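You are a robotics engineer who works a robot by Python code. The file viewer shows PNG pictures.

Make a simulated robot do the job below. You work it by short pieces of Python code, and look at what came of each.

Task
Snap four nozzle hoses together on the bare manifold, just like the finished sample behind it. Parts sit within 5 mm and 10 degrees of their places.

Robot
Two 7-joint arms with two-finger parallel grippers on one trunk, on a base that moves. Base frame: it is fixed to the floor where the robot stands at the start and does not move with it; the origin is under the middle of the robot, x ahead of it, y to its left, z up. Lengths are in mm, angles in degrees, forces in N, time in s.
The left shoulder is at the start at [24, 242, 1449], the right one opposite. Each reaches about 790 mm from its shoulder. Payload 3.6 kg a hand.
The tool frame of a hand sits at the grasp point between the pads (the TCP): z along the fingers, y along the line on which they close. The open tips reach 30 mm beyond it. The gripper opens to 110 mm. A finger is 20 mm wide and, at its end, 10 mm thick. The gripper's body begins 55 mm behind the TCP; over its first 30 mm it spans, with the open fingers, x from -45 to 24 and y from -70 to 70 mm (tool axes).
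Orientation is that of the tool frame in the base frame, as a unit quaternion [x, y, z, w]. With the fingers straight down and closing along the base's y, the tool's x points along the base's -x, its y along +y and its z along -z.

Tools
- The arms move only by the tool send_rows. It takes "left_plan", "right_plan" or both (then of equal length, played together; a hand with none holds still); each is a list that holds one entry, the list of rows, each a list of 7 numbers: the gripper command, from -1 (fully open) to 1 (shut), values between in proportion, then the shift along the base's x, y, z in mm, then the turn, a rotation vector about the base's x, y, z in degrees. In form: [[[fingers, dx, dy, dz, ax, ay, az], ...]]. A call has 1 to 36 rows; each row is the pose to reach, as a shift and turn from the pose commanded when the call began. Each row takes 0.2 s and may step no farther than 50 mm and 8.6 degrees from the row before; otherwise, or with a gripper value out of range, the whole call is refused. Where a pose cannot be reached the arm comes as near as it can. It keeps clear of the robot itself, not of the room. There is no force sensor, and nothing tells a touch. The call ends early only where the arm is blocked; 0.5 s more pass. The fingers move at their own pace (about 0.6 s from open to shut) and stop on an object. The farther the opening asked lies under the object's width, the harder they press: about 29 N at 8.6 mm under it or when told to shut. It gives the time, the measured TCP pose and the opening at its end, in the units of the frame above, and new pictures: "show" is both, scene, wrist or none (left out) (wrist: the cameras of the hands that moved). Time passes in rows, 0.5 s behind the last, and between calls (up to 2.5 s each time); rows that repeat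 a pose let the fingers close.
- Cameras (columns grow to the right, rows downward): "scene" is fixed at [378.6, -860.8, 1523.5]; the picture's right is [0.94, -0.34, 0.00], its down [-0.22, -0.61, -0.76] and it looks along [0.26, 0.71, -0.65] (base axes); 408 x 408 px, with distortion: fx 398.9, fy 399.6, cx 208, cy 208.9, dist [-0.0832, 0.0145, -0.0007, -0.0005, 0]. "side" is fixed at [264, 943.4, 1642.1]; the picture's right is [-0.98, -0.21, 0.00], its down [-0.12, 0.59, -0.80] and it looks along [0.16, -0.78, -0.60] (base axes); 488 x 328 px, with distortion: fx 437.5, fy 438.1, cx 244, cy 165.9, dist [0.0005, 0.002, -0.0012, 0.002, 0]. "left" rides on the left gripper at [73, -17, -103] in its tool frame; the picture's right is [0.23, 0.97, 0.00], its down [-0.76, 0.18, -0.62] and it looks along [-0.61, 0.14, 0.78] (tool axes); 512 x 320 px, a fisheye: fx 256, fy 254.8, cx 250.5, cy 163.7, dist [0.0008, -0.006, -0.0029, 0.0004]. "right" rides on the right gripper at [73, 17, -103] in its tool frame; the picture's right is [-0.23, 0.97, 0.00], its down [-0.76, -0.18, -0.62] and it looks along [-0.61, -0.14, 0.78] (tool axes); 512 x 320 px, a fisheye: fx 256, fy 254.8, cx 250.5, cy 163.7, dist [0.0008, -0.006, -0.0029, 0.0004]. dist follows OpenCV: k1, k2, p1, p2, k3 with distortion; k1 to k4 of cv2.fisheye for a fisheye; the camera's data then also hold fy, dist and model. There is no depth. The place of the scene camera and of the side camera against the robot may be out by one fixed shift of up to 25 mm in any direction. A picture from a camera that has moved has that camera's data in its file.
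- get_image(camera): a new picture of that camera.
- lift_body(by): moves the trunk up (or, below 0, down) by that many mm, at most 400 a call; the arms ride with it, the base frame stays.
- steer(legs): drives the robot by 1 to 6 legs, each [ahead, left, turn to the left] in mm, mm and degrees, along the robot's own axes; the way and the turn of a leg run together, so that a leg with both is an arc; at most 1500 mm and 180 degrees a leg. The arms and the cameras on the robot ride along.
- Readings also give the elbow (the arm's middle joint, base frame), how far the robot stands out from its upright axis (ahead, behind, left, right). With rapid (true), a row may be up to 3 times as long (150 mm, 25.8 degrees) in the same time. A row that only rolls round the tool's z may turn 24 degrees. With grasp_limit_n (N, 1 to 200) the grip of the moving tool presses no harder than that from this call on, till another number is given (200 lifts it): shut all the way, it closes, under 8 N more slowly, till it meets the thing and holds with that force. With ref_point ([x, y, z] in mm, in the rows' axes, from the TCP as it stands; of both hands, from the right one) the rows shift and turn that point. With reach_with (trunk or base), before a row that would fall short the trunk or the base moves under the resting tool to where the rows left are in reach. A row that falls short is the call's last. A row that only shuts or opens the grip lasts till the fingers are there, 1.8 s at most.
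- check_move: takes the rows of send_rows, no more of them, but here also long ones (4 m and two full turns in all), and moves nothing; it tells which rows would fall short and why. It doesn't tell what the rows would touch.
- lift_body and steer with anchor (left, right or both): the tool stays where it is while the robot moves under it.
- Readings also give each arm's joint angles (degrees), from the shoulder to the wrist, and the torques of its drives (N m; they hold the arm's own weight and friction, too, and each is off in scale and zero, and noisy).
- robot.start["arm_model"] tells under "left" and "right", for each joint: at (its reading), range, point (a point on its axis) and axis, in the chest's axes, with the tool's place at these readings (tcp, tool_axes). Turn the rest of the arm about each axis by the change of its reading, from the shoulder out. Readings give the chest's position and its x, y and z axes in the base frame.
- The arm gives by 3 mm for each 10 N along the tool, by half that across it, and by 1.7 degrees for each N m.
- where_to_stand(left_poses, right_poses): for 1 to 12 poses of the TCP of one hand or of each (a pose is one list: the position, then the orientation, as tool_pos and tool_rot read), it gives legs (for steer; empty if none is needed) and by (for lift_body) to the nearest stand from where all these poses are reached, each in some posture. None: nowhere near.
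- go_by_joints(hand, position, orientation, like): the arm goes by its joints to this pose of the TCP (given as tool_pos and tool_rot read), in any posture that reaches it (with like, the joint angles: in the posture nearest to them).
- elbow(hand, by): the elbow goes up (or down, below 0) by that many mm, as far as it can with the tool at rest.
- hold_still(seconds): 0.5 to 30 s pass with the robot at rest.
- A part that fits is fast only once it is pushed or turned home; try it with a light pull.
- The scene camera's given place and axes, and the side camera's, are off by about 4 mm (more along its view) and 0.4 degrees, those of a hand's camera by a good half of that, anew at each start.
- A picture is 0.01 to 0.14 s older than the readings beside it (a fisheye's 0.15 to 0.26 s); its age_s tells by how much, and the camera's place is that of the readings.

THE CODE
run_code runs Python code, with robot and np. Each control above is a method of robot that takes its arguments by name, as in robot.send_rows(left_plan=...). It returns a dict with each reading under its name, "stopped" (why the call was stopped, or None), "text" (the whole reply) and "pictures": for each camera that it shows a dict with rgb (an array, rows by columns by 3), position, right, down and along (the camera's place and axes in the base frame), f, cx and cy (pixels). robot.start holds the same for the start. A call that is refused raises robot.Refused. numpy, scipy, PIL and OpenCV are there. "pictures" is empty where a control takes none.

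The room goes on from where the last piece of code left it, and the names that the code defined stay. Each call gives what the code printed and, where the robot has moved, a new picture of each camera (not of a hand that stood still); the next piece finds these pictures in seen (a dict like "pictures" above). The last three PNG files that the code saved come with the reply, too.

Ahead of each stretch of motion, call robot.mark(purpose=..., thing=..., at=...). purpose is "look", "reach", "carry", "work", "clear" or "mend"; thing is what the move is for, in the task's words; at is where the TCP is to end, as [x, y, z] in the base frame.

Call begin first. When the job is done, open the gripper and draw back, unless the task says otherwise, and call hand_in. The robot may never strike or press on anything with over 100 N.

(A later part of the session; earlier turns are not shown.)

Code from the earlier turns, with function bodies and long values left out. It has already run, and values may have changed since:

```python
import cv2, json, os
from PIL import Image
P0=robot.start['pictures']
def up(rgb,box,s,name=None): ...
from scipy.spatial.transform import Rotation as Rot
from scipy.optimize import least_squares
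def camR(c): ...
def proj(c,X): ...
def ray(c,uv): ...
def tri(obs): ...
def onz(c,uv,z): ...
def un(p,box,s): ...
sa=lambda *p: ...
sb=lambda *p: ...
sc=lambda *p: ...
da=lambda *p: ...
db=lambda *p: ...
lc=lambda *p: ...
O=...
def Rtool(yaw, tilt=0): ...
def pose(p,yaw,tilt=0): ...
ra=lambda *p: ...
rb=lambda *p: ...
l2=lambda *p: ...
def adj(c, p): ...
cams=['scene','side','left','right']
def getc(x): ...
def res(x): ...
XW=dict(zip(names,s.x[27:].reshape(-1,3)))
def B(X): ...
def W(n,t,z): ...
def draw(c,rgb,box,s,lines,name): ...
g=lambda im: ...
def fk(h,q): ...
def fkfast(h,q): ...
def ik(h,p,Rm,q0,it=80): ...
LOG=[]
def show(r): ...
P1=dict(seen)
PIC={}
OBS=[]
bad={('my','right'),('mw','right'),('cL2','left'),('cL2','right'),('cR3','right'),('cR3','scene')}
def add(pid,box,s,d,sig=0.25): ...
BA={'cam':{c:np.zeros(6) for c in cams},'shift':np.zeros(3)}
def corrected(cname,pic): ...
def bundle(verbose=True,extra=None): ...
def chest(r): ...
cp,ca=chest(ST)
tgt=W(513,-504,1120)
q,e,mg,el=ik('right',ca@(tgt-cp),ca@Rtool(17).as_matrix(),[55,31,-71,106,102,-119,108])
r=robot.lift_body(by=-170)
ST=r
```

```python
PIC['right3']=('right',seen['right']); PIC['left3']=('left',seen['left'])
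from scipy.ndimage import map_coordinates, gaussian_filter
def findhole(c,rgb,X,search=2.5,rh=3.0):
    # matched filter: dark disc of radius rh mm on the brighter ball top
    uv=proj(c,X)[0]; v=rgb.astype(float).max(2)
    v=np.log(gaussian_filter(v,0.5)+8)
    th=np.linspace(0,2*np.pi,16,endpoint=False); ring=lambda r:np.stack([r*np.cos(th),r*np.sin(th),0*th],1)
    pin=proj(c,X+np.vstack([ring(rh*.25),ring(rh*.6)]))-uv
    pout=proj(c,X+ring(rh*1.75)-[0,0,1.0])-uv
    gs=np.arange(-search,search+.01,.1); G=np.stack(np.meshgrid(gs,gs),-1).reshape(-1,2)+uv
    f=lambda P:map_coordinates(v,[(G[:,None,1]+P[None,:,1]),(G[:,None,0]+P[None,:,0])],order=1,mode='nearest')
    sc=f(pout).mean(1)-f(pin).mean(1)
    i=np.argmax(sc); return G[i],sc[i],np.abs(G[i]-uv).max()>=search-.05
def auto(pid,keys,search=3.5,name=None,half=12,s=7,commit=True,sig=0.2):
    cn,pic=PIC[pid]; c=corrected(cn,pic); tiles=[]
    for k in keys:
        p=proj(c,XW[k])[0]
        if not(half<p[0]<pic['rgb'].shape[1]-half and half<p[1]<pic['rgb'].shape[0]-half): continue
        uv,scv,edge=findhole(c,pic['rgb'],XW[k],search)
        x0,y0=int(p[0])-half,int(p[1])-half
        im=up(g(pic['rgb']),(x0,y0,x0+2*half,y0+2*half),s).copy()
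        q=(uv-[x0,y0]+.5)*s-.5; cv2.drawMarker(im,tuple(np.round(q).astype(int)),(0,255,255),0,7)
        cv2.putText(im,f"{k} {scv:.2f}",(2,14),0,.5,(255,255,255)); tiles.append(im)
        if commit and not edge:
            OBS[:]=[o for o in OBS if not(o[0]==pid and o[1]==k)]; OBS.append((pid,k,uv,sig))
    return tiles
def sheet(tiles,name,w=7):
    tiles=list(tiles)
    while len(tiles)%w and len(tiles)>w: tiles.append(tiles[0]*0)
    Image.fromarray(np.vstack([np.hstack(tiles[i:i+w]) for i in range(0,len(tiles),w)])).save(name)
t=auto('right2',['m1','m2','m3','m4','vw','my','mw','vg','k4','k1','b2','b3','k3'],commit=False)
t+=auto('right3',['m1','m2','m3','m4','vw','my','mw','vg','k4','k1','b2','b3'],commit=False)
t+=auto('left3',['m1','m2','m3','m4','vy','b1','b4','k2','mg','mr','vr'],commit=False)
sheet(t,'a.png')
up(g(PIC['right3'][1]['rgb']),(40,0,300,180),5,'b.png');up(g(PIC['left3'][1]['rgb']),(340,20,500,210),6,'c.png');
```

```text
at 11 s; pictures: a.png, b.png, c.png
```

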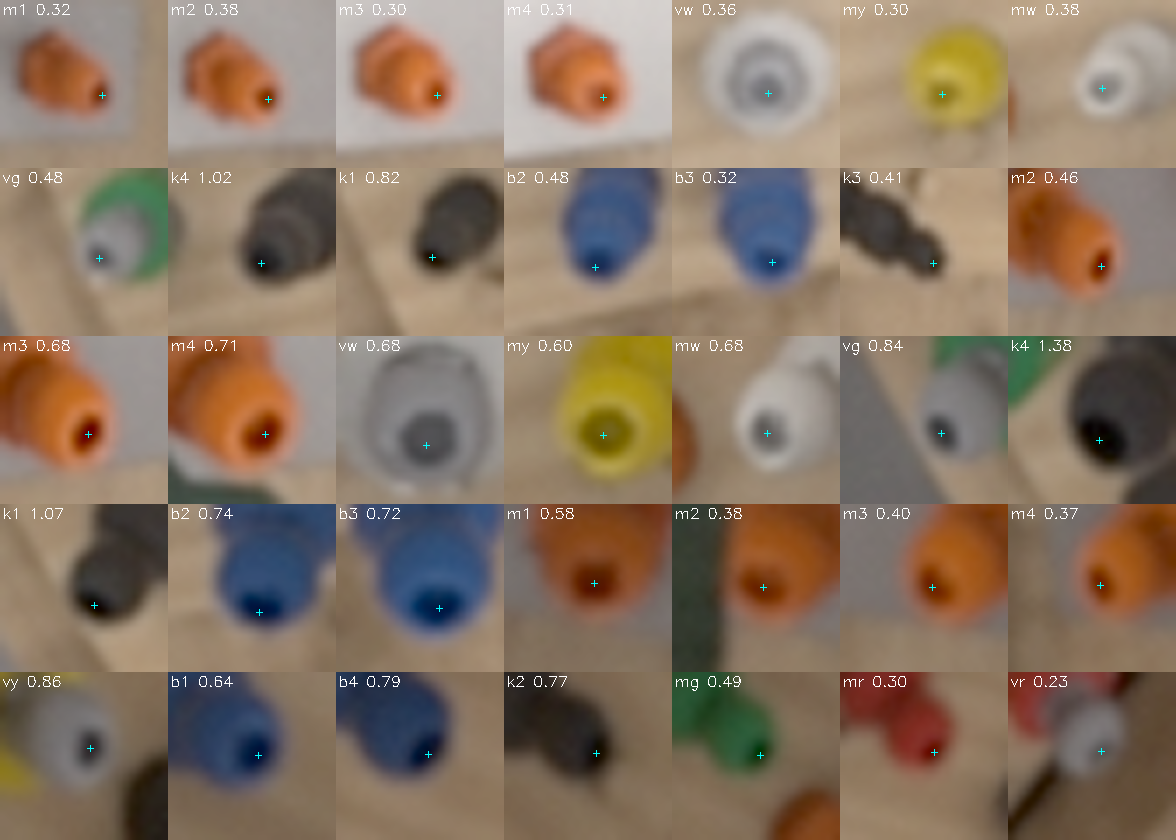

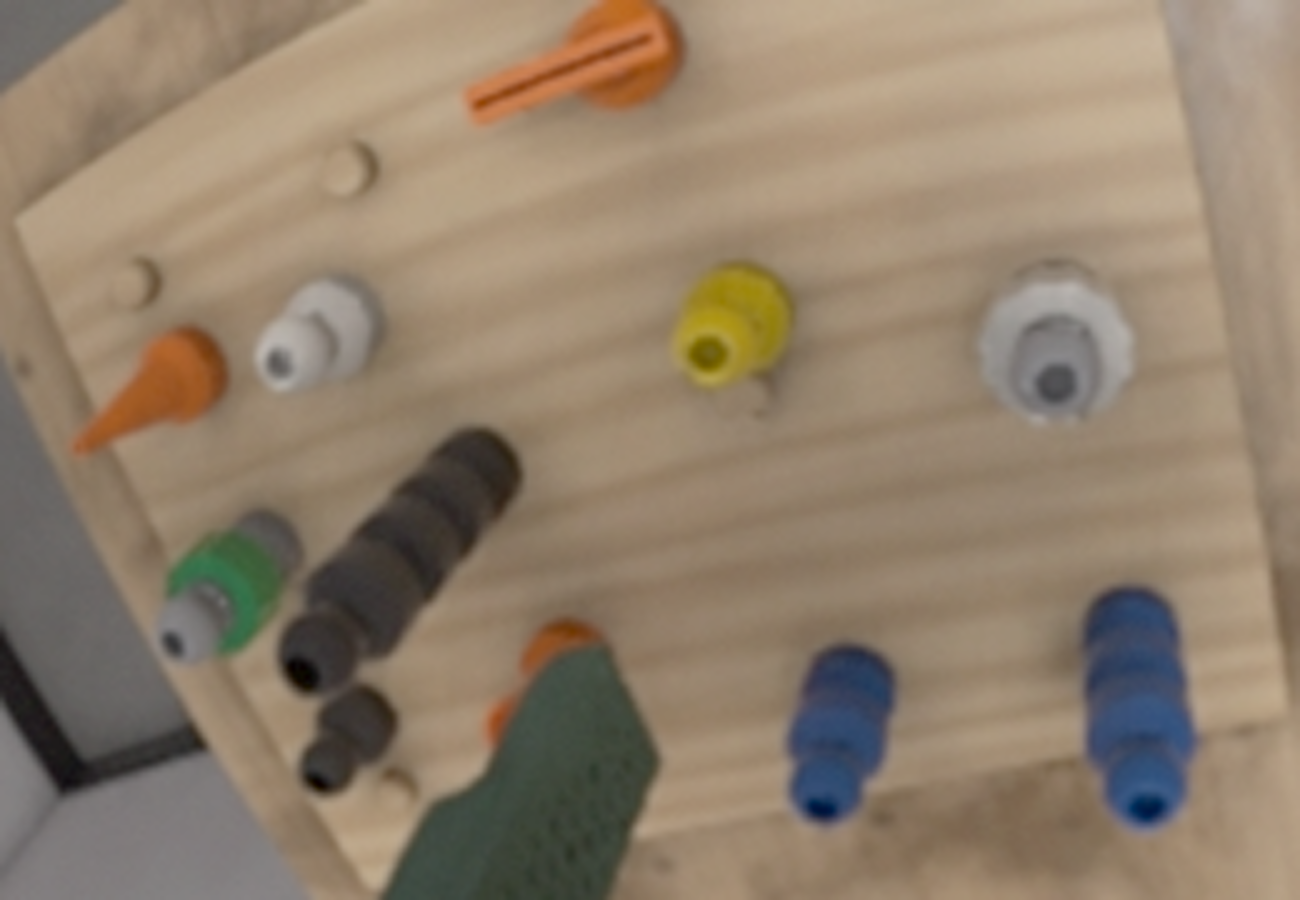

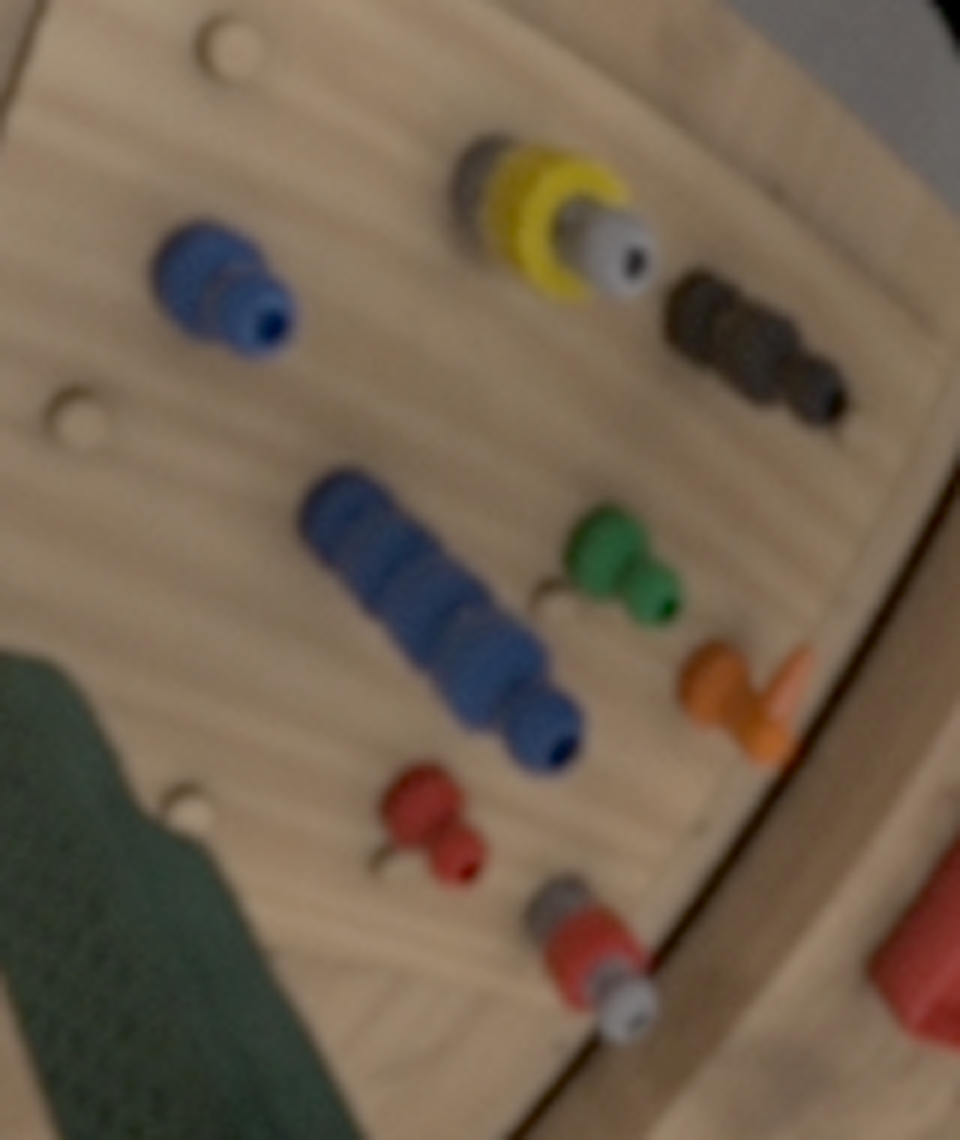

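```python
def findhole(c,rgb,X,search=2.5,rh=3.6):
    uv=proj(c,X)[0]; v=rgb.astype(float).max(2)
    v=np.log(gaussian_filter(v,0.4)+8)
    th=np.linspace(0,2*np.pi,24,endpoint=False); ring=lambda r:np.stack([r*np.cos(th),r*np.sin(th),0*th],1)
    pin=proj(c,X+np.vstack([ring(rh*.45),ring(rh*.78)]))-uv
    pout=proj(c,X+ring(rh*1.3)-[0,0,0.5])-uv
    gs=np.arange(-search,search+.01,.1); G=np.stack(np.meshgrid(gs,gs),-1).reshape(-1,2)+uv
    f=lambda P:map_coordinates(v,[(G[:,None,1]+P[None,:,1]),(G[:,None,0]+P[None,:,0])],order=1,mode='nearest')
    o=f(pout); sc=o.mean(1)-f(pin).mean(1)-0.5*o.std(1)
    i=np.argmax(sc); return G[i],sc[i],np.abs(G[i]-uv).max()>=search-.05
t=auto('right2',['m1','m2','m3','m4','vw','my','mw','vg','k4','k1','b2','b3'],sig=.25)
t+=auto('right3',['m2','m3','m4','vw','my','mw','vg','k4','k1','b2','b3'])
t+=auto('left3',['m1','m2','m3','m4','vy','b1','b4','k2','mg','mr','vr'])
sheet(t,'a.png')
add('right3',(40,0),5,dict(cone=(78,450),pegR2=(346,170),pegR3=(132,286)),.3)
add('left3',(340,20),6,dict(pegL1=(234,49),pegL3=(190,811)),.3)
OBS[:]=[(o[0],o[1],o[2],max(o[3],0.6) if o[0] in('scene0','side0') else o[3]) for o in OBS]
bundle()
```

```text
cost 81.26433188654423 shift [-9.93  7.4  -9.75]
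scene [-0.85 -0.15 14.98 -0.27  0.25  0.21] [2.29 2.34 4.3  0.17 0.13 0.14]
side [ 0.5  -1.66  2.79 -0.13 -0.1   0.02] [2.3  2.57 3.77 0.13 0.12 0.16]
left [ 0.17  1.23 -0.64  0.03 -0.07 -0.14] [1.14 1.18 1.79 0.1  0.09 0.09]
right [-3.35 -1.44 -0.54 -0.22  0.03  0.1 ] [1.51 1.2  1.82 0.12 0.08 0.08]
m1 [ 562.6 -154.   837.3] scene0:0.4 side0:0.2 left0:0.4 right0:0.3 left1:0.1 right2:0.2 left3:0.1
m2 [ 562.9 -228.6  835.9] scene0:0.6 side0:0.6 right0:0.6 left1:0.5 right2:0.4 right3:0.2 left3:0.2
m3 [ 562.3 -304.   836.6] scene0:0.4 side0:0.2 left1:0.1 right2:0.3 right3:0.1 left3:0.0
m4 [ 561.8 -378.7  836.8] scene0:0.1 side0:0.2 left0:0.7 left1:0.1 right2:0.3 right3:0.1 left3:0.2
k3 [593.2 -27.2 860.7] scene0:0.0 side0:0.1 left0:0.7 right0:0.2 left1:0.6
b4 [513.7  42.6 880.8] scene0:0.3 side0:0.3 left0:0.3 left1:0.2 left3:0.0
b1 [477.4 -13.  821.8] scene0:0.5 side0:0.3 left0:0.8 left1:0.2 left3:0.2
vy [434.5  43.  838.9] scene0:0.2 side0:0.1 left0:0.1 left1:0.2 left3:0.1
k2 [435.2 112.7 839.6] scene0:0.1 side0:0.5 left0:0.5 left1:0.4 left3:0.1
mg [496.5 118.  820.9] scene0:0.4 side0:0.1 left0:0.1 left1:0.0 left3:0.1
mr [574.5 106.9 821. ] scene0:0.5 side0:0.2 left0:0.4 left1:0.2 left3:0.1
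vr [593.9 181.1 838.9] scene0:0.4 side0:0.2 left1:0.1 left3:0.0
cL1 [399.2 -59.8 788.8] scene0:0.7 side0:0.1 left0:0.1 right0:0.8
cL2 [627.3 -62.8 790.4] scene0:0.3 side0:0.3
cL3 [401.7 216.9 788.1] scene0:0.6 side0:0.1 left0:0.3
cR1 [ 399.1 -470.   787.3] scene0:0.7 side0:0.3 left0:0.6 right0:0.8 right1:0.2
cR2 [ 624.3 -749.9  789.1] scene0:0.1 side0:0.4 right1:0.0
b3 [ 591.9 -505.5  859.1] scene0:0.1 side0:1.1 left0:0.1 right1:0.6 right2:0.1 right3:0.2
b2 [ 592.1 -575.6  839.3] scene0:0.4 side0:0.4 left0:0.3 right2:0.3 right3:0.1
vw [ 512.1 -505.1  837.1] scene0:0.1 side0:0.1 left0:0.7 right1:0.6 right2:0.3 right3:0.1
my [ 494.7 -569.5  819.8] scene0:0.2 side0:0.5 left0:0.4 right1:0.1 right2:0.1 right3:0.1
k4 [ 511.2 -644.6  878.4] scene0:0.1 side0:0.1 right2:0.1 right3:0.0
mw [ 464.5 -662.   818.8] scene0:0.2 side0:0.3 right1:0.2 right2:0.1 right3:0.1
cone [ 459.2 -710.   837.5] scene0:0.1 side0:0.1 right1:0.4 right3:0.3
scone [ 801.  -229.5 1033.7] scene0:0.5 side0:0.9 right0:0.3
sflare [ 799.9 -379.7 1019. ] scene0:0.1 side0:0.1
tabL [ 562.8 -105.2  787.4] side0:0.4 left0:0.2 left1:0.1
k1 [ 566.1 -712.7  819.1] scene0:0.6 side0:0.1 left0:0.3 right2:0.2 right3:0.1
pegR1 [ 432.  -504.6  793. ] scene0:0.3 side0:0.3 right0:0.0 left0:0.1 right1:0.1
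pegL1 [434.3 -26.7 795.4] scene0:0.3 side0:0.3 left0:0.2 left1:0.5 left3:0.3
pegL2 [435.4 182.6 793.8] scene0:0.5 side0:0.1 left0:0.1 left1:0.1
pegL3 [592.8  41.9 795.2] scene0:0.4 side0:0.5 left0:0.4 left1:0.3 left3:0.2
vg [ 511.2 -714.5  836.3] right1:0.1 scene0:0.2 right2:0.1 right3:0.0
flare [ 562.5 -645.6  830.9] right1:0.0 scene0:0.2
pegR2 [ 432.4 -643.4  792.4] right1:0.2 scene0:0.6 right3:0.1
pegR3 [ 431.9 -714.1  791.5] right1:0.1 scene0:0.1 right3:0.1
at 11 s; pictures: a.png
```

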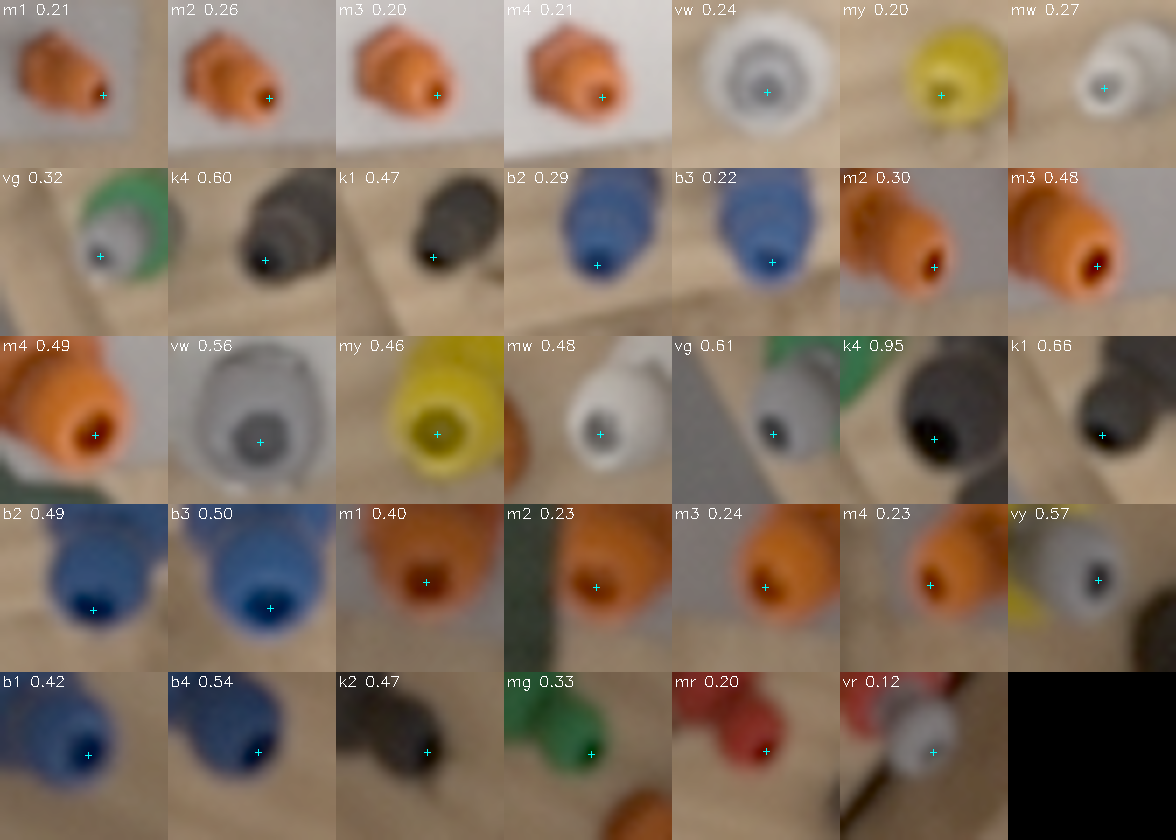

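```python
ZB=788.0
def rings(X,prof,col=(0,255,255)):
    th=np.linspace(0,2*np.pi,49)
    return [(np.stack([X[0]+r*np.cos(th),X[1]+r*np.sin(th),X[2]+z+0*th],1),col) for z,r in prof]
def unwrap(c,rgb,X,z0,z1,w=25,s=8):
    # resample the picture on a vertical plane through X that faces the camera
    d=X[:2]-c['position'][:2]; d=d/np.linalg.norm(d); u=np.array([d[1],-d[0],0])
    a,z=np.meshgrid(np.arange(-w,w,1/s),np.arange(z1,z0,-1/s))
    P=np.array([X[0],X[1],0])+a[...,None]*u+z[...,None]*np.array([0,0,1.])
    uv=proj(c,P.reshape(-1,3)).reshape(a.shape+(2,)).astype(np.float32)
    im=cv2.remap(rgb,uv[...,0],uv[...,1],cv2.INTER_CUBIC)
    for zz in range(int(np.ceil(z0/10))*10,int(z1),10):
        y=int((z1-zz)*s); cv2.line(im,(0,y),(12,y),(0,255,255),1); cv2.putText(im,str(zz),(14,y+4),0,.4,(0,255,255))
    for aa in range(-20,21,5):
        x=int((aa+w)*s); cv2.line(im,(x,0),(x,14 if aa%10==0 else 7),(0,255,255),1)
    return im
c=corrected('scene',P0['scene'])
S={i:W(801,-154-75*i,0) for i in range(4)}
Image.fromarray(np.hstack([unwrap(c,g(P0['scene']['rgb']),S[i],800,1050,30,4.5) for i in range(4)])).save('a.png')
c=corrected(*PIC['right3']); rgb=g(PIC['right3'][1]['rgb'])
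c2=corrected(*PIC['left3']); rgb2=g(PIC['left3'][1]['rgb'])
Image.fromarray(np.hstack([unwrap(c,rgb,XW[k],760,895,22,6) for k in('vg','k1','b3')]+[unwrap(c2,rgb2,XW[k],760,895,22,6) for k in('vr','b4')])).save('b.png')
def toolcam(cn):
    ps={'left':[],'right':[]}
    pic=P0[cn]; Rt=Rot.from_quat(robot.start[cn+'_tool_rot']).as_matrix()
    sg=1 if cn=='right' else -1
    c=dict(pic); c['position']=np.array([73,17*sg,-103.])
    for k in('right','down','along'): c[k]=Rt.T@pic[k]
    return c
for cn in('left','right'):
    for pid,rr in((cn+'0',robot.start),(cn+'1',LOG[0]),(cn+'3',LOG[2])):
        pic=PIC[pid][1]; Rt=Rot.from_quat(rr[cn+'_tool_rot']).as_matrix()
        print(cn,Rt.T@(pic['position']-rr[cn+'_tool_pos']),Rt.T@pic['along']*100,Rt.T@pic['right']*100)
ims=[]
for cn in('left','right'):
    c=adj(toolcam(cn),BA['cam'][cn]); L=[]
    for y in(-55,55):
        L.append(([[10,y,-10],[10,y,30],[-10,y,30],[-10,y,-10]],(255,0,0)))
        L.append(([[10,y,30],[10,y*65/55,30],[10,y*65/55,0]],(255,255,0)))
    ims.append(draw(c,g(PIC[cn+'2' if cn=='right' else 'left1'][1]['rgb']),(30,70,470,260),3,L,None))
Image.fromarray(np.vstack(ims)).save('c.png')
```

```text
left [  73.7  -18.  -103.3] [-60.61  14.19  78.26] [22.76 97.38 -0.02]
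left [  73.72  -18.74 -102.4 ] [-60.59  14.25  78.27] [22.73 97.38 -0.13]
left [  75.07  -16.34 -102.8 ] [-60.64  14.    78.27] [22.72 97.39  0.18]
right [  73.3   17.  -103.1] [-60.63 -14.17  78.24] [-22.61  97.41   0.12]
right [  71.54   18.   -102.87] [-60.85 -14.2   78.09] [-22.7   97.39   0.01]
right [  72.23   18.59 -102.75] [-60.78 -14.31  78.1 ] [-22.91  97.34   0.01]
at 11 s; pictures: a.png, b.png, c.png
```

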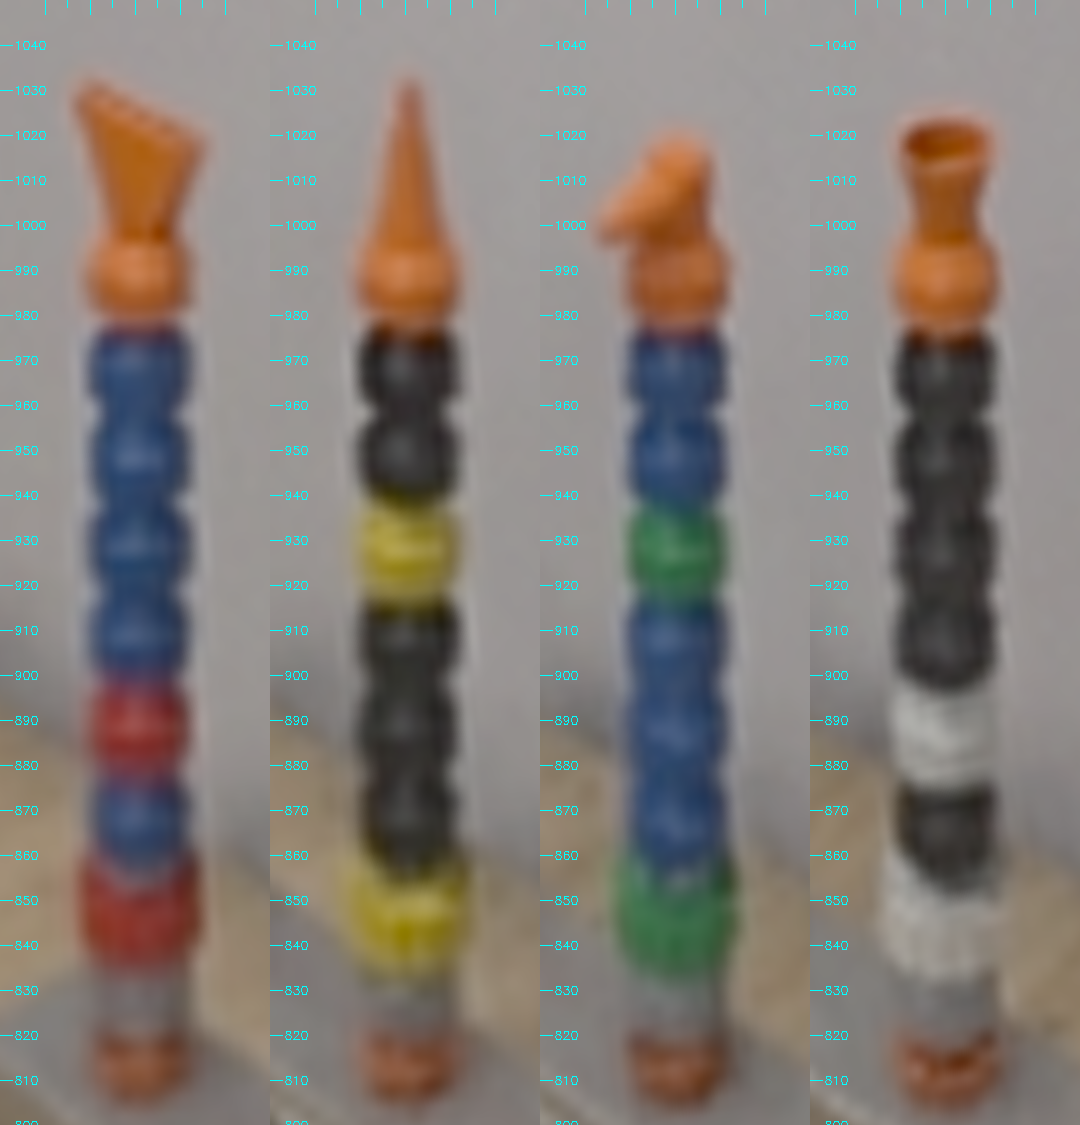

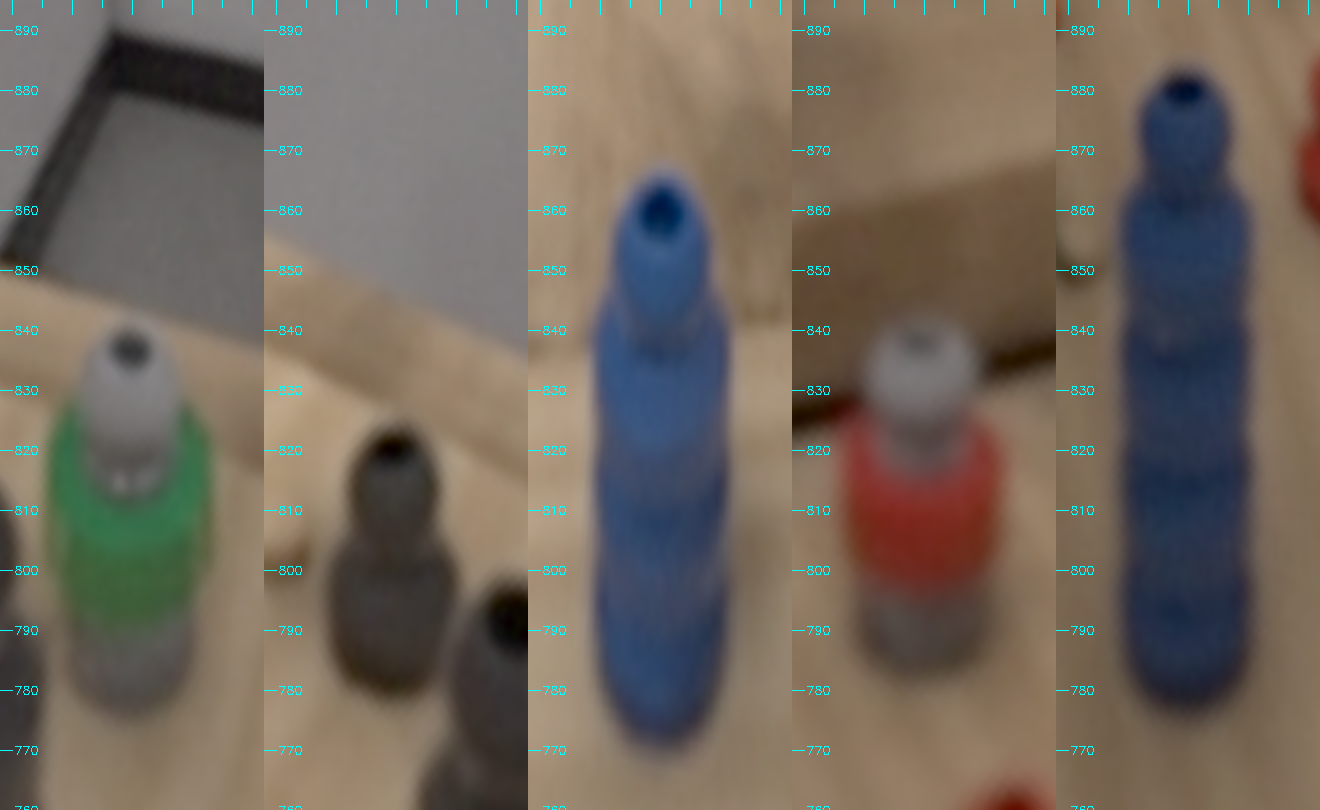

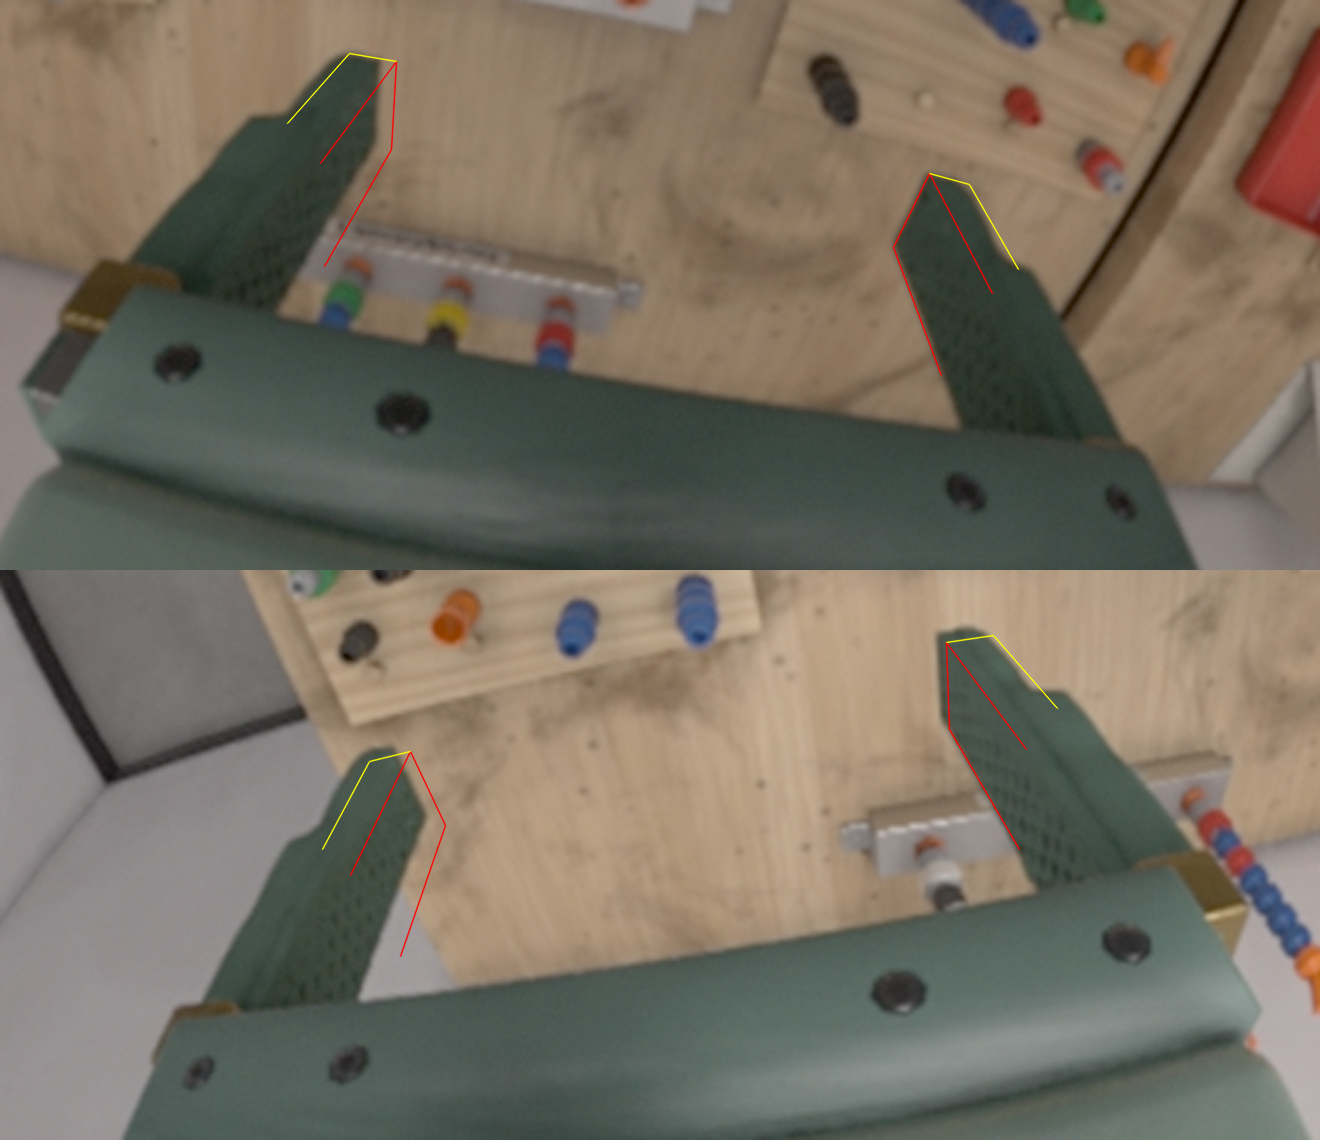

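```python
bx={'lL':('left1',(135,78)),'lR':('left1',(318,118)),'rL':('right1',(140,120)),'rR':('right2',(332,80))}
ims=[]
for k,(pid,(x,y)) in bx.items():
    im=up(g(PIC[pid][1]['rgb']),(x,y,x+40,y+50),8).copy(); ims.append(im)
Image.fromarray(np.hstack(ims)).save('a.png')
Image.fromarray(np.vstack([up(g(PIC['left1'][1]['rgb']),(70,170,430,260),3.5),up(g(PIC['right1'][1]['rgb']),(70,170,430,260),3.5)])).save('b.png')
```

```text
at 11 s; pictures: a.png, b.png
```

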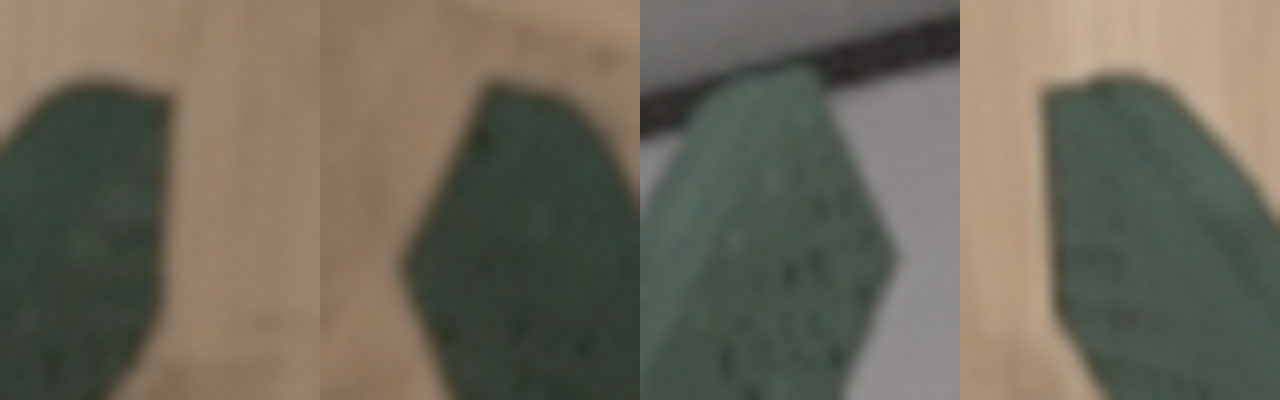

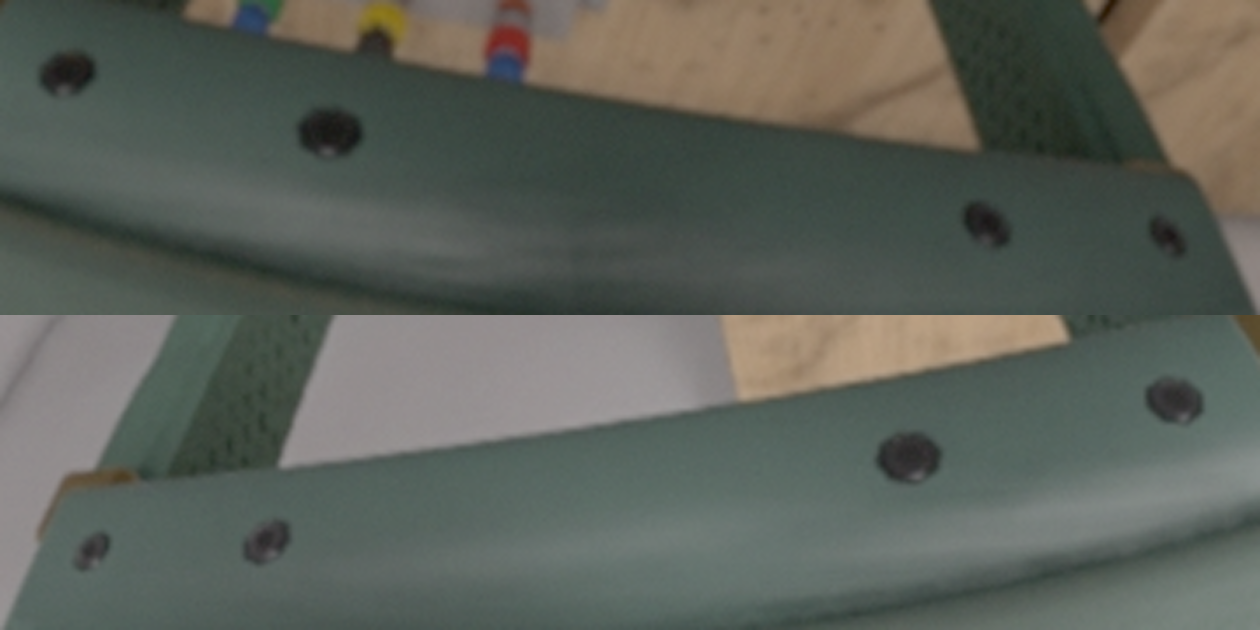

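```python
for cn in('left','right'):
    r=robot.get_image(camera=cn); print(r['text']); p=r['pictures'][cn]; print(p['position'],PIC[cn+'3'][1]['position'],p['along'],PIC[cn+'3'][1]['along'])
    print(np.abs(p['rgb'].astype(float)-PIC[cn+'3'][1]['rgb']).mean())
```

```text
taken
[ 469.3  -28.6 1058.5] [ 469.3  -28.6 1058.5] [ 0.54  0.31 -0.78] [ 0.54  0.31 -0.78]
9.060614013671875
taken
[ 563.4 -335.8 1053.5] [ 563.4 -335.8 1053.5] [ 0.62  0.04 -0.78] [ 0.62  0.04 -0.78]
12.13519287109375
at 11 s; pictures: none, as the robot has not moved
```

```python
def nomtool(cn):
    sg=1 if cn=='right' else -1; az=np.radians(13.14)*sg; el=np.radians(38.51)
    rad=np.array([np.cos(az),np.sin(az),0]); c=dict(P0[cn]); c['position']=np.array([73,17*sg,-103.])
    c['right']=np.array([-np.sin(az),np.cos(az),0]); c['along']=-rad*np.sin(el)+np.array([0,0,np.cos(el)]); c['down']=np.cross(c['along'],c['right'])
    return c
def fromtool(cn,pic,pos,quat):
    n=nomtool(cn); Rt=Rot.from_quat(quat).as_matrix(); c=dict(pic); c['position']=np.array(pos)+Rt@n['position']
    for k in('right','down','along'): c[k]=Rt@n[k]
    return c
RD={'left0':robot.start,'right0':robot.start,'left1':LOG[0],'right1':LOG[0],'right2':LOG[1],'left3':LOG[2],'right3':LOG[2]}
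RAW={p:PIC[p][1] for p in PIC}
def blend(p,w):
    cn=PIC[p][0]; a=RAW[p]; b=fromtool(cn,a,RD[p][cn+'_tool_pos'],RD[p][cn+'_tool_rot']); c=dict(a)
    for k in('position','right','down','along'): c[k]=(1-w)*a[k]+w*b[k]
    return c
GF=[]  # (camera, feature, side, uv)
for cn,(x,y),sd,a,b in(('left',(135,78),-1,(174,96),(161,312)),('left',(318,118),1,(485-320,81),(400-320,268)),('right',(140,120),-1,(815-640,62),(898-640,257)),('right',(332,80),1,(1042-960,91),(1054-960,308))):
    GF+= [(cn,'near',sd,un(a,(x,y),8)),(cn,'far',sd,un(b,(x,y),8))]
for cn,dy,pts in(('left',0,[(67,73),(330,132),(987,224),(1167,236)]),('right',315,[(91,551),(267,541),(909,457),(1174,400)])):
    for (f,sd),p in zip((('s2',-1),('s1',-1),('s1',1),('s2',1)),pts): GF.append((cn,f,sd,un((p[0],p[1]-dy),(70,170),3.5)))
for f in('s1','s2','near','far'):
    for sd in(-1,1): print(f,sd,tri([(nomtool(cn),uv) for cn,ff,s_,uv in GF if ff==f and s_==sd]))
BA['g']=np.array([10,55,30,0, 24,25,-60, 24,45,-57,0.])
def gripres(gp,camd):
    r=[(gp[:4]-[10,55,30,0])/[.7,1.5,1,.7],[gp[10]/.5]]
    C={cn:adj(nomtool(cn),camd[cn]) for cn in('left','right')}
    for cn,f,sd,uv in GF:
        X={'near':[gp[0]+gp[3],sd*gp[1],gp[2]],'far':[-gp[0]+gp[3],sd*gp[1],gp[2]],'s1':[gp[4],sd*gp[5]+gp[10],gp[6]],'s2':[gp[7],sd*gp[8]+gp[10],gp[9]]}[f]
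        r.append((proj(C[cn],X)[0]-uv)/.35)
    return np.concatenate(r)
def bundle(verbose=True,ps=.6,pr=.08):
    from collections import Counter
    cnt=Counter(o[1] for o in OBS); names=[k for k in cnt if cnt[k]>1]
    obs=[o for o in OBS if o[1] in names]
    pids=[p for p in PIC if any(o[0]==p for o in obs)]; mov=[p for p in pids if PIC[p][0] in('left','right')]
    X0=np.array([XW[k] if k in XW else tri([(corrected(*PIC[o[0]]),o[2]) for o in obs if o[1]==k])[0] for k in names])
    grp={p:([names.index(o[1]) for o in obs if o[0]==p],np.array([o[2] for o in obs if o[0]==p]),np.array([o[3] for o in obs if o[0]==p])) for p in pids}
    n1=27+6*len(mov); n0=n1+11
    def cam(x,p):
        cn,pic=PIC[p]; i=cams.index(cn); d=x[3+6*i:9+6*i]
        if p in mov: j=mov.index(p); d=d+x[27+6*j:33+6*j]
        c=adj(pic,d)
        if i<2: c['position']=c['position']+x[:3]
        return c
    def res(x):
        X=x[n0:].reshape(-1,3); r=[x[:3]/12]
        for i in range(4): r.append(x[3+6*i:9+6*i]/(np.array([4,4,10,.3,.3,.3]) if i<2 else np.array([1.5,1.5,2.5,.16,.16,.16])))
        r.append((x[27:n1].reshape(-1,6)/np.array([ps]*3+[pr]*3)).ravel())
        for p in pids:
            idx,uv,sg=grp[p]; r.append(((proj(cam(x,p),X[idx])-uv)/sg[:,None]).ravel())
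        r.append(gripres(x[n1:n0],{c:x[3+6*i:9+6*i] for i,c in enumerate(cams)}))
        return np.concatenate(r)
    x0=np.r_[BA['shift'],np.concatenate([BA['cam'][c] for c in cams]),np.zeros(6*len(mov)),BA['g'],X0.ravel()]
    s=least_squares(res,x0,loss='soft_l1',f_scale=2,max_nfev=12)
    BA['shift']=s.x[:3]; BA['g']=s.x[n1:n0]
    for i,c in enumerate(cams): BA['cam'][c]=s.x[3+6*i:9+6*i]
    XW.update(dict(zip(names,s.x[n0:].reshape(-1,3))))
    sd=np.sqrt(np.diag(np.linalg.inv(s.jac.T@s.jac)))
    print('cost',s.cost,'shift',BA['shift'],'g',BA['g']); 
    for i,c in enumerate(cams): print(c,BA['cam'][c],sd[3+6*i:9+6*i])
    print('per-picture rms',np.sqrt((s.x[27:n1].reshape(-1,6)**2).mean(0)))
    if verbose:
        for k in names:
            if verbose is True or k in verbose: print(k,B(XW[k]).round(1),' '.join(f"{o[0]}:{np.linalg.norm(proj(cam(s.x,o[0]),XW[k])[0]-o[2]):.1f}" for o in obs if o[1]==k))
for w in(0,1,.5):
    for p in RD: PIC[p]=(PIC[p][0],blend(p,w))
    print('w',w); bundle(verbose=['m1','m4','vw','vr'])
```

```text
s1 -1 (array([ 20.49, -27.98, -60.41]), [array([-0.1,  0.3]), array([-0. , -0.3])])
s1 1 (array([ 21.71,  25.59, -61.56]), [array([-0. ,  0.4]), array([-0.1, -0.5])])
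s2 -1 (array([ 20.12, -50.71, -60.03]), [array([-0.1,  0.3]), array([-0. , -0.2])])
s2 1 (array([ 21.93,  47.06, -61.81]), [array([-0. ,  0.4]), array([-0.1, -0.5])])
near -1 (array([  3.67, -62.74,  45.41]), [array([ 0., -0.]), array([0., 0.])])
near 1 (array([ 5.4 , 59.25, 40.44]), [array([-0. ,  0.1]), array([-0. , -0.1])])
far -1 (array([-15.81, -62.37,  43.09]), [array([-0.1,  0.6]), array([-0.1, -0.6])])
far 1 (array([-13.77,  59.  ,  39.29]), [array([ 0., -0.]), array([0., 0.])])
w 0
cost 565.9084496548245 shift [-9.93  7.43 -9.76] g [  9.29  55.5   31.22   2.08  22.39  26.89 -63.94  22.56  48.23 -61.62  -1.56]
scene [-0.87 -0.17 15.03 -0.27  0.25  0.21] [3.39 3.62 5.09 0.19 0.15 0.15]
side [ 0.51 -1.68  2.81 -0.14 -0.1   0.01] [3.42 3.77 5.28 0.14 0.15 0.18]
left [ 0.95 -0.76  0.42 -0.14 -0.05 -0.1 ] [0.65 1.   1.56 0.13 0.1  0.08]
right [-0.98 -2.65 -0.03 -0.51 -0.    0.02] [0.39 1.02 1.59 0.15 0.09 0.07]
per-picture rms [0.5  0.48 0.53 0.11 0.12 0.09]
m1 [ 562.4 -153.7  837.1] scene0:0.5 side0:0.2 left0:0.4 right0:0.5 left1:0.1 right2:0.4 left3:0.1
m4 [ 561.8 -378.4  836.3] scene0:0.2 side0:0.3 left0:0.8 left1:0.3 right2:0.3 right3:0.1 left3:0.3
vr [593.9 181.  838.8] scene0:0.5 side0:0.2 left1:0.2 left3:0.2
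vw [ 512.3 -504.8  837.1] scene0:0.2 side0:0.2 left0:0.8 right1:0.4 right2:0.2 right3:0.2
w 1
cost 124.88001440928065 shift [-9.94  7.47 -9.77] g [  9.38  56.25  31.19   1.35  23.51  26.   -62.18  23.27  47.62 -61.89  -0.42]
scene [-0.92 -0.21 15.11 -0.28  0.26  0.2 ] [3.37 3.62 4.99 0.18 0.14 0.14]
side [ 0.51 -1.71  2.85 -0.14 -0.11  0.01] [3.4  3.77 5.23 0.14 0.14 0.18]
left [ 1.06 -0.4   0.05 -0.08  0.04 -0.14] [0.48 0.82 1.54 0.11 0.1  0.06]
right [-0.08 -1.3  -0.81 -0.28 -0.13 -0.01] [0.34 0.82 1.54 0.11 0.09 0.05]
per-picture rms [0.33 0.19 0.33 0.1  0.13 0.08]
m1 [ 562.5 -153.6  837.1] scene0:0.5 side0:0.2 left0:0.5 right0:0.4 left1:0.2 right2:0.1 left3:0.1
m4 [ 561.9 -377.9  836.2] scene0:0.2 side0:0.4 left0:0.7 left1:0.1 right2:0.2 right3:0.1 left3:0.1
vr [593.8 181.  838.7] scene0:0.5 side0:0.2 left1:0.3 left3:0.1
vw [ 512.2 -504.6  837. ] scene0:0.2 side0:0.1 left0:0.7 right1:0.5 right2:0.3 right3:0.0
w 0.5
cost 82.02347030294492 shift [-9.96  8.46 -9.58] g [  9.33  56.31  30.87   0.53  25.06  24.77 -64.5   25.03  45.18 -64.48   0.09]
scene [-0.95 -1.02 15.87 -0.32  0.26  0.18] [3.37 3.65 4.95 0.18 0.14 0.14]
side [ 1.   -1.21  3.24 -0.13 -0.13  0.02] [3.42 3.72 5.21 0.14 0.14 0.18]
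left [ 2.18  0.8   0.38  0.03 -0.07 -0.18] [0.33 0.72 1.52 0.1  0.09 0.05]
right [-0.3  -0.17 -0.64 -0.18 -0.05 -0.02] [0.31 0.72 1.53 0.1  0.08 0.05]
per-picture rms [0.41 0.41 0.36 0.05 0.04 0.06]
m1 [ 563.  -152.4  836.9] scene0:0.5 side0:0.3 left0:0.4 right0:0.3 left1:0.1 right2:0.1 left3:0.1
m4 [ 562.4 -376.9  836.4] scene0:0.2 side0:0.3 left0:0.7 left1:0.1 right2:0.2 right3:0.1 left3:0.1
vr [594.  182.  838.6] scene0:0.4 side0:0.3 left1:0.1 left3:0.0
vw [ 512.7 -503.6  837.2] scene0:0.1 side0:0.1 left0:0.7 right1:0.7 right2:0.3 right3:0.1
at 11 s; pictures: none, as the robot has not moved
```

```python
class Sol: pass
def gn(res,x0,it=8,c=2.5,nprior=0):
    x=x0.copy()
    for k in range(it):
        r=res(x); J=np.empty((len(r),len(x)))
        for j in range(len(x)):
            xx=x.copy(); xx[j]+=1e-4; J[:,j]=(res(xx)-r)/1e-4
        w=1/np.sqrt(np.sqrt(1+(r/c)**2)); w[:nprior]=1
        dx=np.linalg.lstsq(J*w[:,None],-r*w,rcond=None)[0]; x+=dx
        if np.abs(dx).max()<.02: break
    s=Sol(); s.x=x; s.jac=J*w[:,None]; s.fun=res(x); s.cost=.5*np.sum((s.fun*w)**2); return s
_ls=least_squares
def least_squares(res,x0,**k):
    return gn(res,x0) if k.get('max_nfev')==12 else _ls(res,x0,**k)
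for w in(0,1,.5):
    for p in RD: PIC[p]=(PIC[p][0],blend(p,w))
    print('w',w); bundle(verbose=['m1','m4','vw','vr'] if w!=.5 else True)
```

```text
w 0
cost 79.77577932947767 shift [-10.09   9.65  -7.93] g [  9.31  56.17  30.34   0.23  24.79  24.68 -64.84  24.75  45.02 -64.81   0.03]
scene [-0.47 -0.64 16.85 -0.35  0.26  0.12] [3.31 3.59 4.64 0.17 0.14 0.13]
side [ 1.56 -0.6   3.66 -0.14 -0.17 -0.02] [3.37 3.59 5.05 0.13 0.14 0.17]
left [ 1.99  1.19  0.51 -0.03 -0.02 -0.2 ] [0.31 0.67 1.48 0.1  0.08 0.05]
right [-0.42  0.31 -0.52 -0.19  0.02 -0.06] [0.29 0.67 1.49 0.09 0.08 0.05]
per-picture rms [0.29 0.57 0.46 0.06 0.04 0.07]
m1 [ 563.3 -151.9  837.5] scene0:0.5 side0:0.1 left0:0.4 right0:0.3 left1:0.1 right2:0.2 left3:0.1
m4 [ 563.  -376.2  837. ] scene0:0.2 side0:0.2 left0:0.7 left1:0.1 right2:0.2 right3:0.1 left3:0.2
vr [594.3 183.  838.7] scene0:0.3 side0:0.2 left1:0.1 left3:0.0
vw [ 513.5 -502.8  837.8] scene0:0.1 side0:0.1 left0:0.7 right1:0.6 right2:0.3 right3:0.1
w 1
cost 82.11454400697762 shift [-9.34 10.43 -8.46] g [  9.35  56.33  30.43   0.15  24.93  24.7  -65.09  24.88  45.06 -65.06   0.14]
scene [-0.89 -0.39 14.14 -0.37  0.3   0.19] [3.31 3.59 4.61 0.17 0.14 0.13]
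side [ 0.92 -0.48  3.04 -0.09 -0.12  0.07] [3.36 3.59 5.05 0.13 0.14 0.17]
left [ 2.29  1.3   0.17  0.01 -0.13 -0.17] [0.31 0.67 1.48 0.1  0.08 0.05]
right [-0.22  0.24 -0.82 -0.26 -0.04  0.01] [0.29 0.67 1.49 0.1  0.08 0.05]
per-picture rms [0.53 0.35 0.43 0.05 0.03 0.06]
m1 [ 564.  -152.3  837.3] scene0:0.5 side0:0.2 left0:0.5 right0:0.3 left1:0.1 right2:0.2 left3:0.1
m4 [ 563.3 -377.   836.7] scene0:0.2 side0:0.3 left0:0.7 left1:0.1 right2:0.2 right3:0.1 left3:0.1
vr [595.4 182.7 838.6] scene0:0.4 side0:0.3 left1:0.2 left3:0.1
vw [ 513.4 -503.9  837.9] scene0:0.1 side0:0.1 left0:0.8 right1:0.7 right2:0.3 right3:0.1
w 0.5
cost 78.29346461030012 shift [-9.72 10.06 -8.23] g [  9.33  56.25  30.39   0.19  24.86  24.69 -64.96  24.82  45.04 -64.94   0.09]
scene [-0.68 -0.51 15.47 -0.36  0.28  0.15] [3.31 3.59 4.62 0.17 0.14 0.13]
side [ 1.24 -0.54  3.36 -0.11 -0.14  0.02] [3.36 3.59 5.05 0.13 0.14 0.17]
left [ 2.15  1.24  0.34 -0.01 -0.07 -0.18] [0.31 0.67 1.48 0.1  0.08 0.05]
right [-0.32  0.27 -0.67 -0.22 -0.01 -0.02] [0.29 0.67 1.49 0.09 0.08 0.05]
per-picture rms [0.37 0.39 0.43 0.05 0.03 0.05]
m1 [ 563.6 -152.1  837.4] scene0:0.4 side0:0.2 left0:0.4 right0:0.3 left1:0.1 right2:0.2 left3:0.1
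m2 [ 563.9 -226.6  836.2] scene0:0.6 side0:0.6 right0:0.5 left1:0.4 right2:0.3 right3:0.1 left3:0.2
m3 [ 563.4 -301.8  836.8] scene0:0.4 side0:0.3 left1:0.1 right2:0.2 right3:0.1 left3:0.0
m4 [ 563.1 -376.6  836.8] scene0:0.2 side0:0.3 left0:0.7 left1:0.1 right2:0.2 right3:0.1 left3:0.1
k3 [594.2 -25.3 860.7] scene0:0.1 side0:0.1 left0:0.7 right0:0.2 left1:0.5
b4 [514.8  44.4 880.4] scene0:0.3 side0:0.2 left0:0.2 left1:0.2 left3:0.0
b1 [478.6 -11.2 821.4] scene0:0.5 side0:0.2 left0:0.8 left1:0.2 left3:0.2
vy [435.6  44.8 838.4] scene0:0.2 side0:0.1 left0:0.1 left1:0.2 left3:0.1
k2 [436.2 114.4 839.2] scene0:0.1 side0:0.5 left0:0.5 left1:0.4 left3:0.1
mg [497.5 119.7 820.5] scene0:0.4 side0:0.1 left0:0.1 left1:0.1 left3:0.0
mr [575.5 108.7 820.7] scene0:0.5 side0:0.2 left0:0.3 left1:0.2 left3:0.0
vr [594.9 182.8 838.6] scene0:0.3 side0:0.2 left1:0.1 left3:0.1
cL1 [400.4 -58.1 788.9] scene0:0.8 side0:0.1 left0:0.1 right0:0.8
cL2 [628.5 -61.1 790.3] scene0:0.3 side0:0.3
cL3 [402.6 218.5 787.6] scene0:0.6 side0:0.2 left0:0.4
cR1 [ 400.4 -468.2  787.9] scene0:0.7 side0:0.2 left0:0.6 right0:0.8 right1:0.2
cR2 [ 626.  -748.2  789.9] scene0:0.2 side0:0.3 right1:0.0
b3 [ 593.2 -503.6  859.8] scene0:0.1 side0:1.1 left0:0.2 right1:0.5 right2:0.1 right3:0.2
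b2 [ 593.5 -573.8  840. ] scene0:0.4 side0:0.5 left0:0.3 right2:0.2 right3:0.1
vw [ 513.4 -503.4  837.8] scene0:0.1 side0:0.1 left0:0.8 right1:0.7 right2:0.3 right3:0.1
my [ 496.  -567.8  820.6] scene0:0.2 side0:0.4 left0:0.4 right1:0.1 right2:0.1 right3:0.1
k4 [ 512.7 -642.9  879.4] scene0:0.1 side0:0.2 right2:0.0 right3:0.0
mw [ 465.9 -660.3  819.8] scene0:0.2 side0:0.2 right1:0.2 right2:0.1 right3:0.1
cone [ 460.7 -708.3  838.6] scene0:0.1 side0:0.2 right1:0.3 right3:0.3
scone [ 802.2 -227.3 1033.7] scene0:0.4 side0:0.7 right0:0.3
sflare [ 801.2 -377.6 1019.5] scene0:0.1 side0:0.1
tabL [ 563.9 -103.4  787.5] side0:0.4 left0:0.2 left1:0.1
k1 [ 567.6 -710.9  820. ] scene0:0.5 side0:0.1 left0:0.3 right2:0.2 right3:0.1
pegR1 [ 433.3 -502.8  793.7] scene0:0.3 side0:0.2 right0:0.2 left0:0.1 right1:0.2
pegL1 [435.5 -24.9 795. ] scene0:0.3 side0:0.3 left0:0.2 left1:0.5 left3:0.3
pegL2 [436.5 184.3 793.2] scene0:0.5 side0:0.2 left0:0.1 left1:0.1
pegL3 [593.9  43.7 795. ] scene0:0.4 side0:0.6 left0:0.4 left1:0.3 left3:0.2
vg [ 512.7 -712.8  837.3] right1:0.1 scene0:0.3 right2:0.1 right3:0.0
flare [ 563.7 -644.   832. ] right1:0.0 scene0:0.2
pegR2 [ 433.7 -641.9  793.5] right1:0.2 scene0:0.6 right3:0.1
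pegR3 [ 433.3 -712.5  792.7] right1:0.1 scene0:0.1 right3:0.1
at 11 s; pictures: none, as the robot has not moved
```

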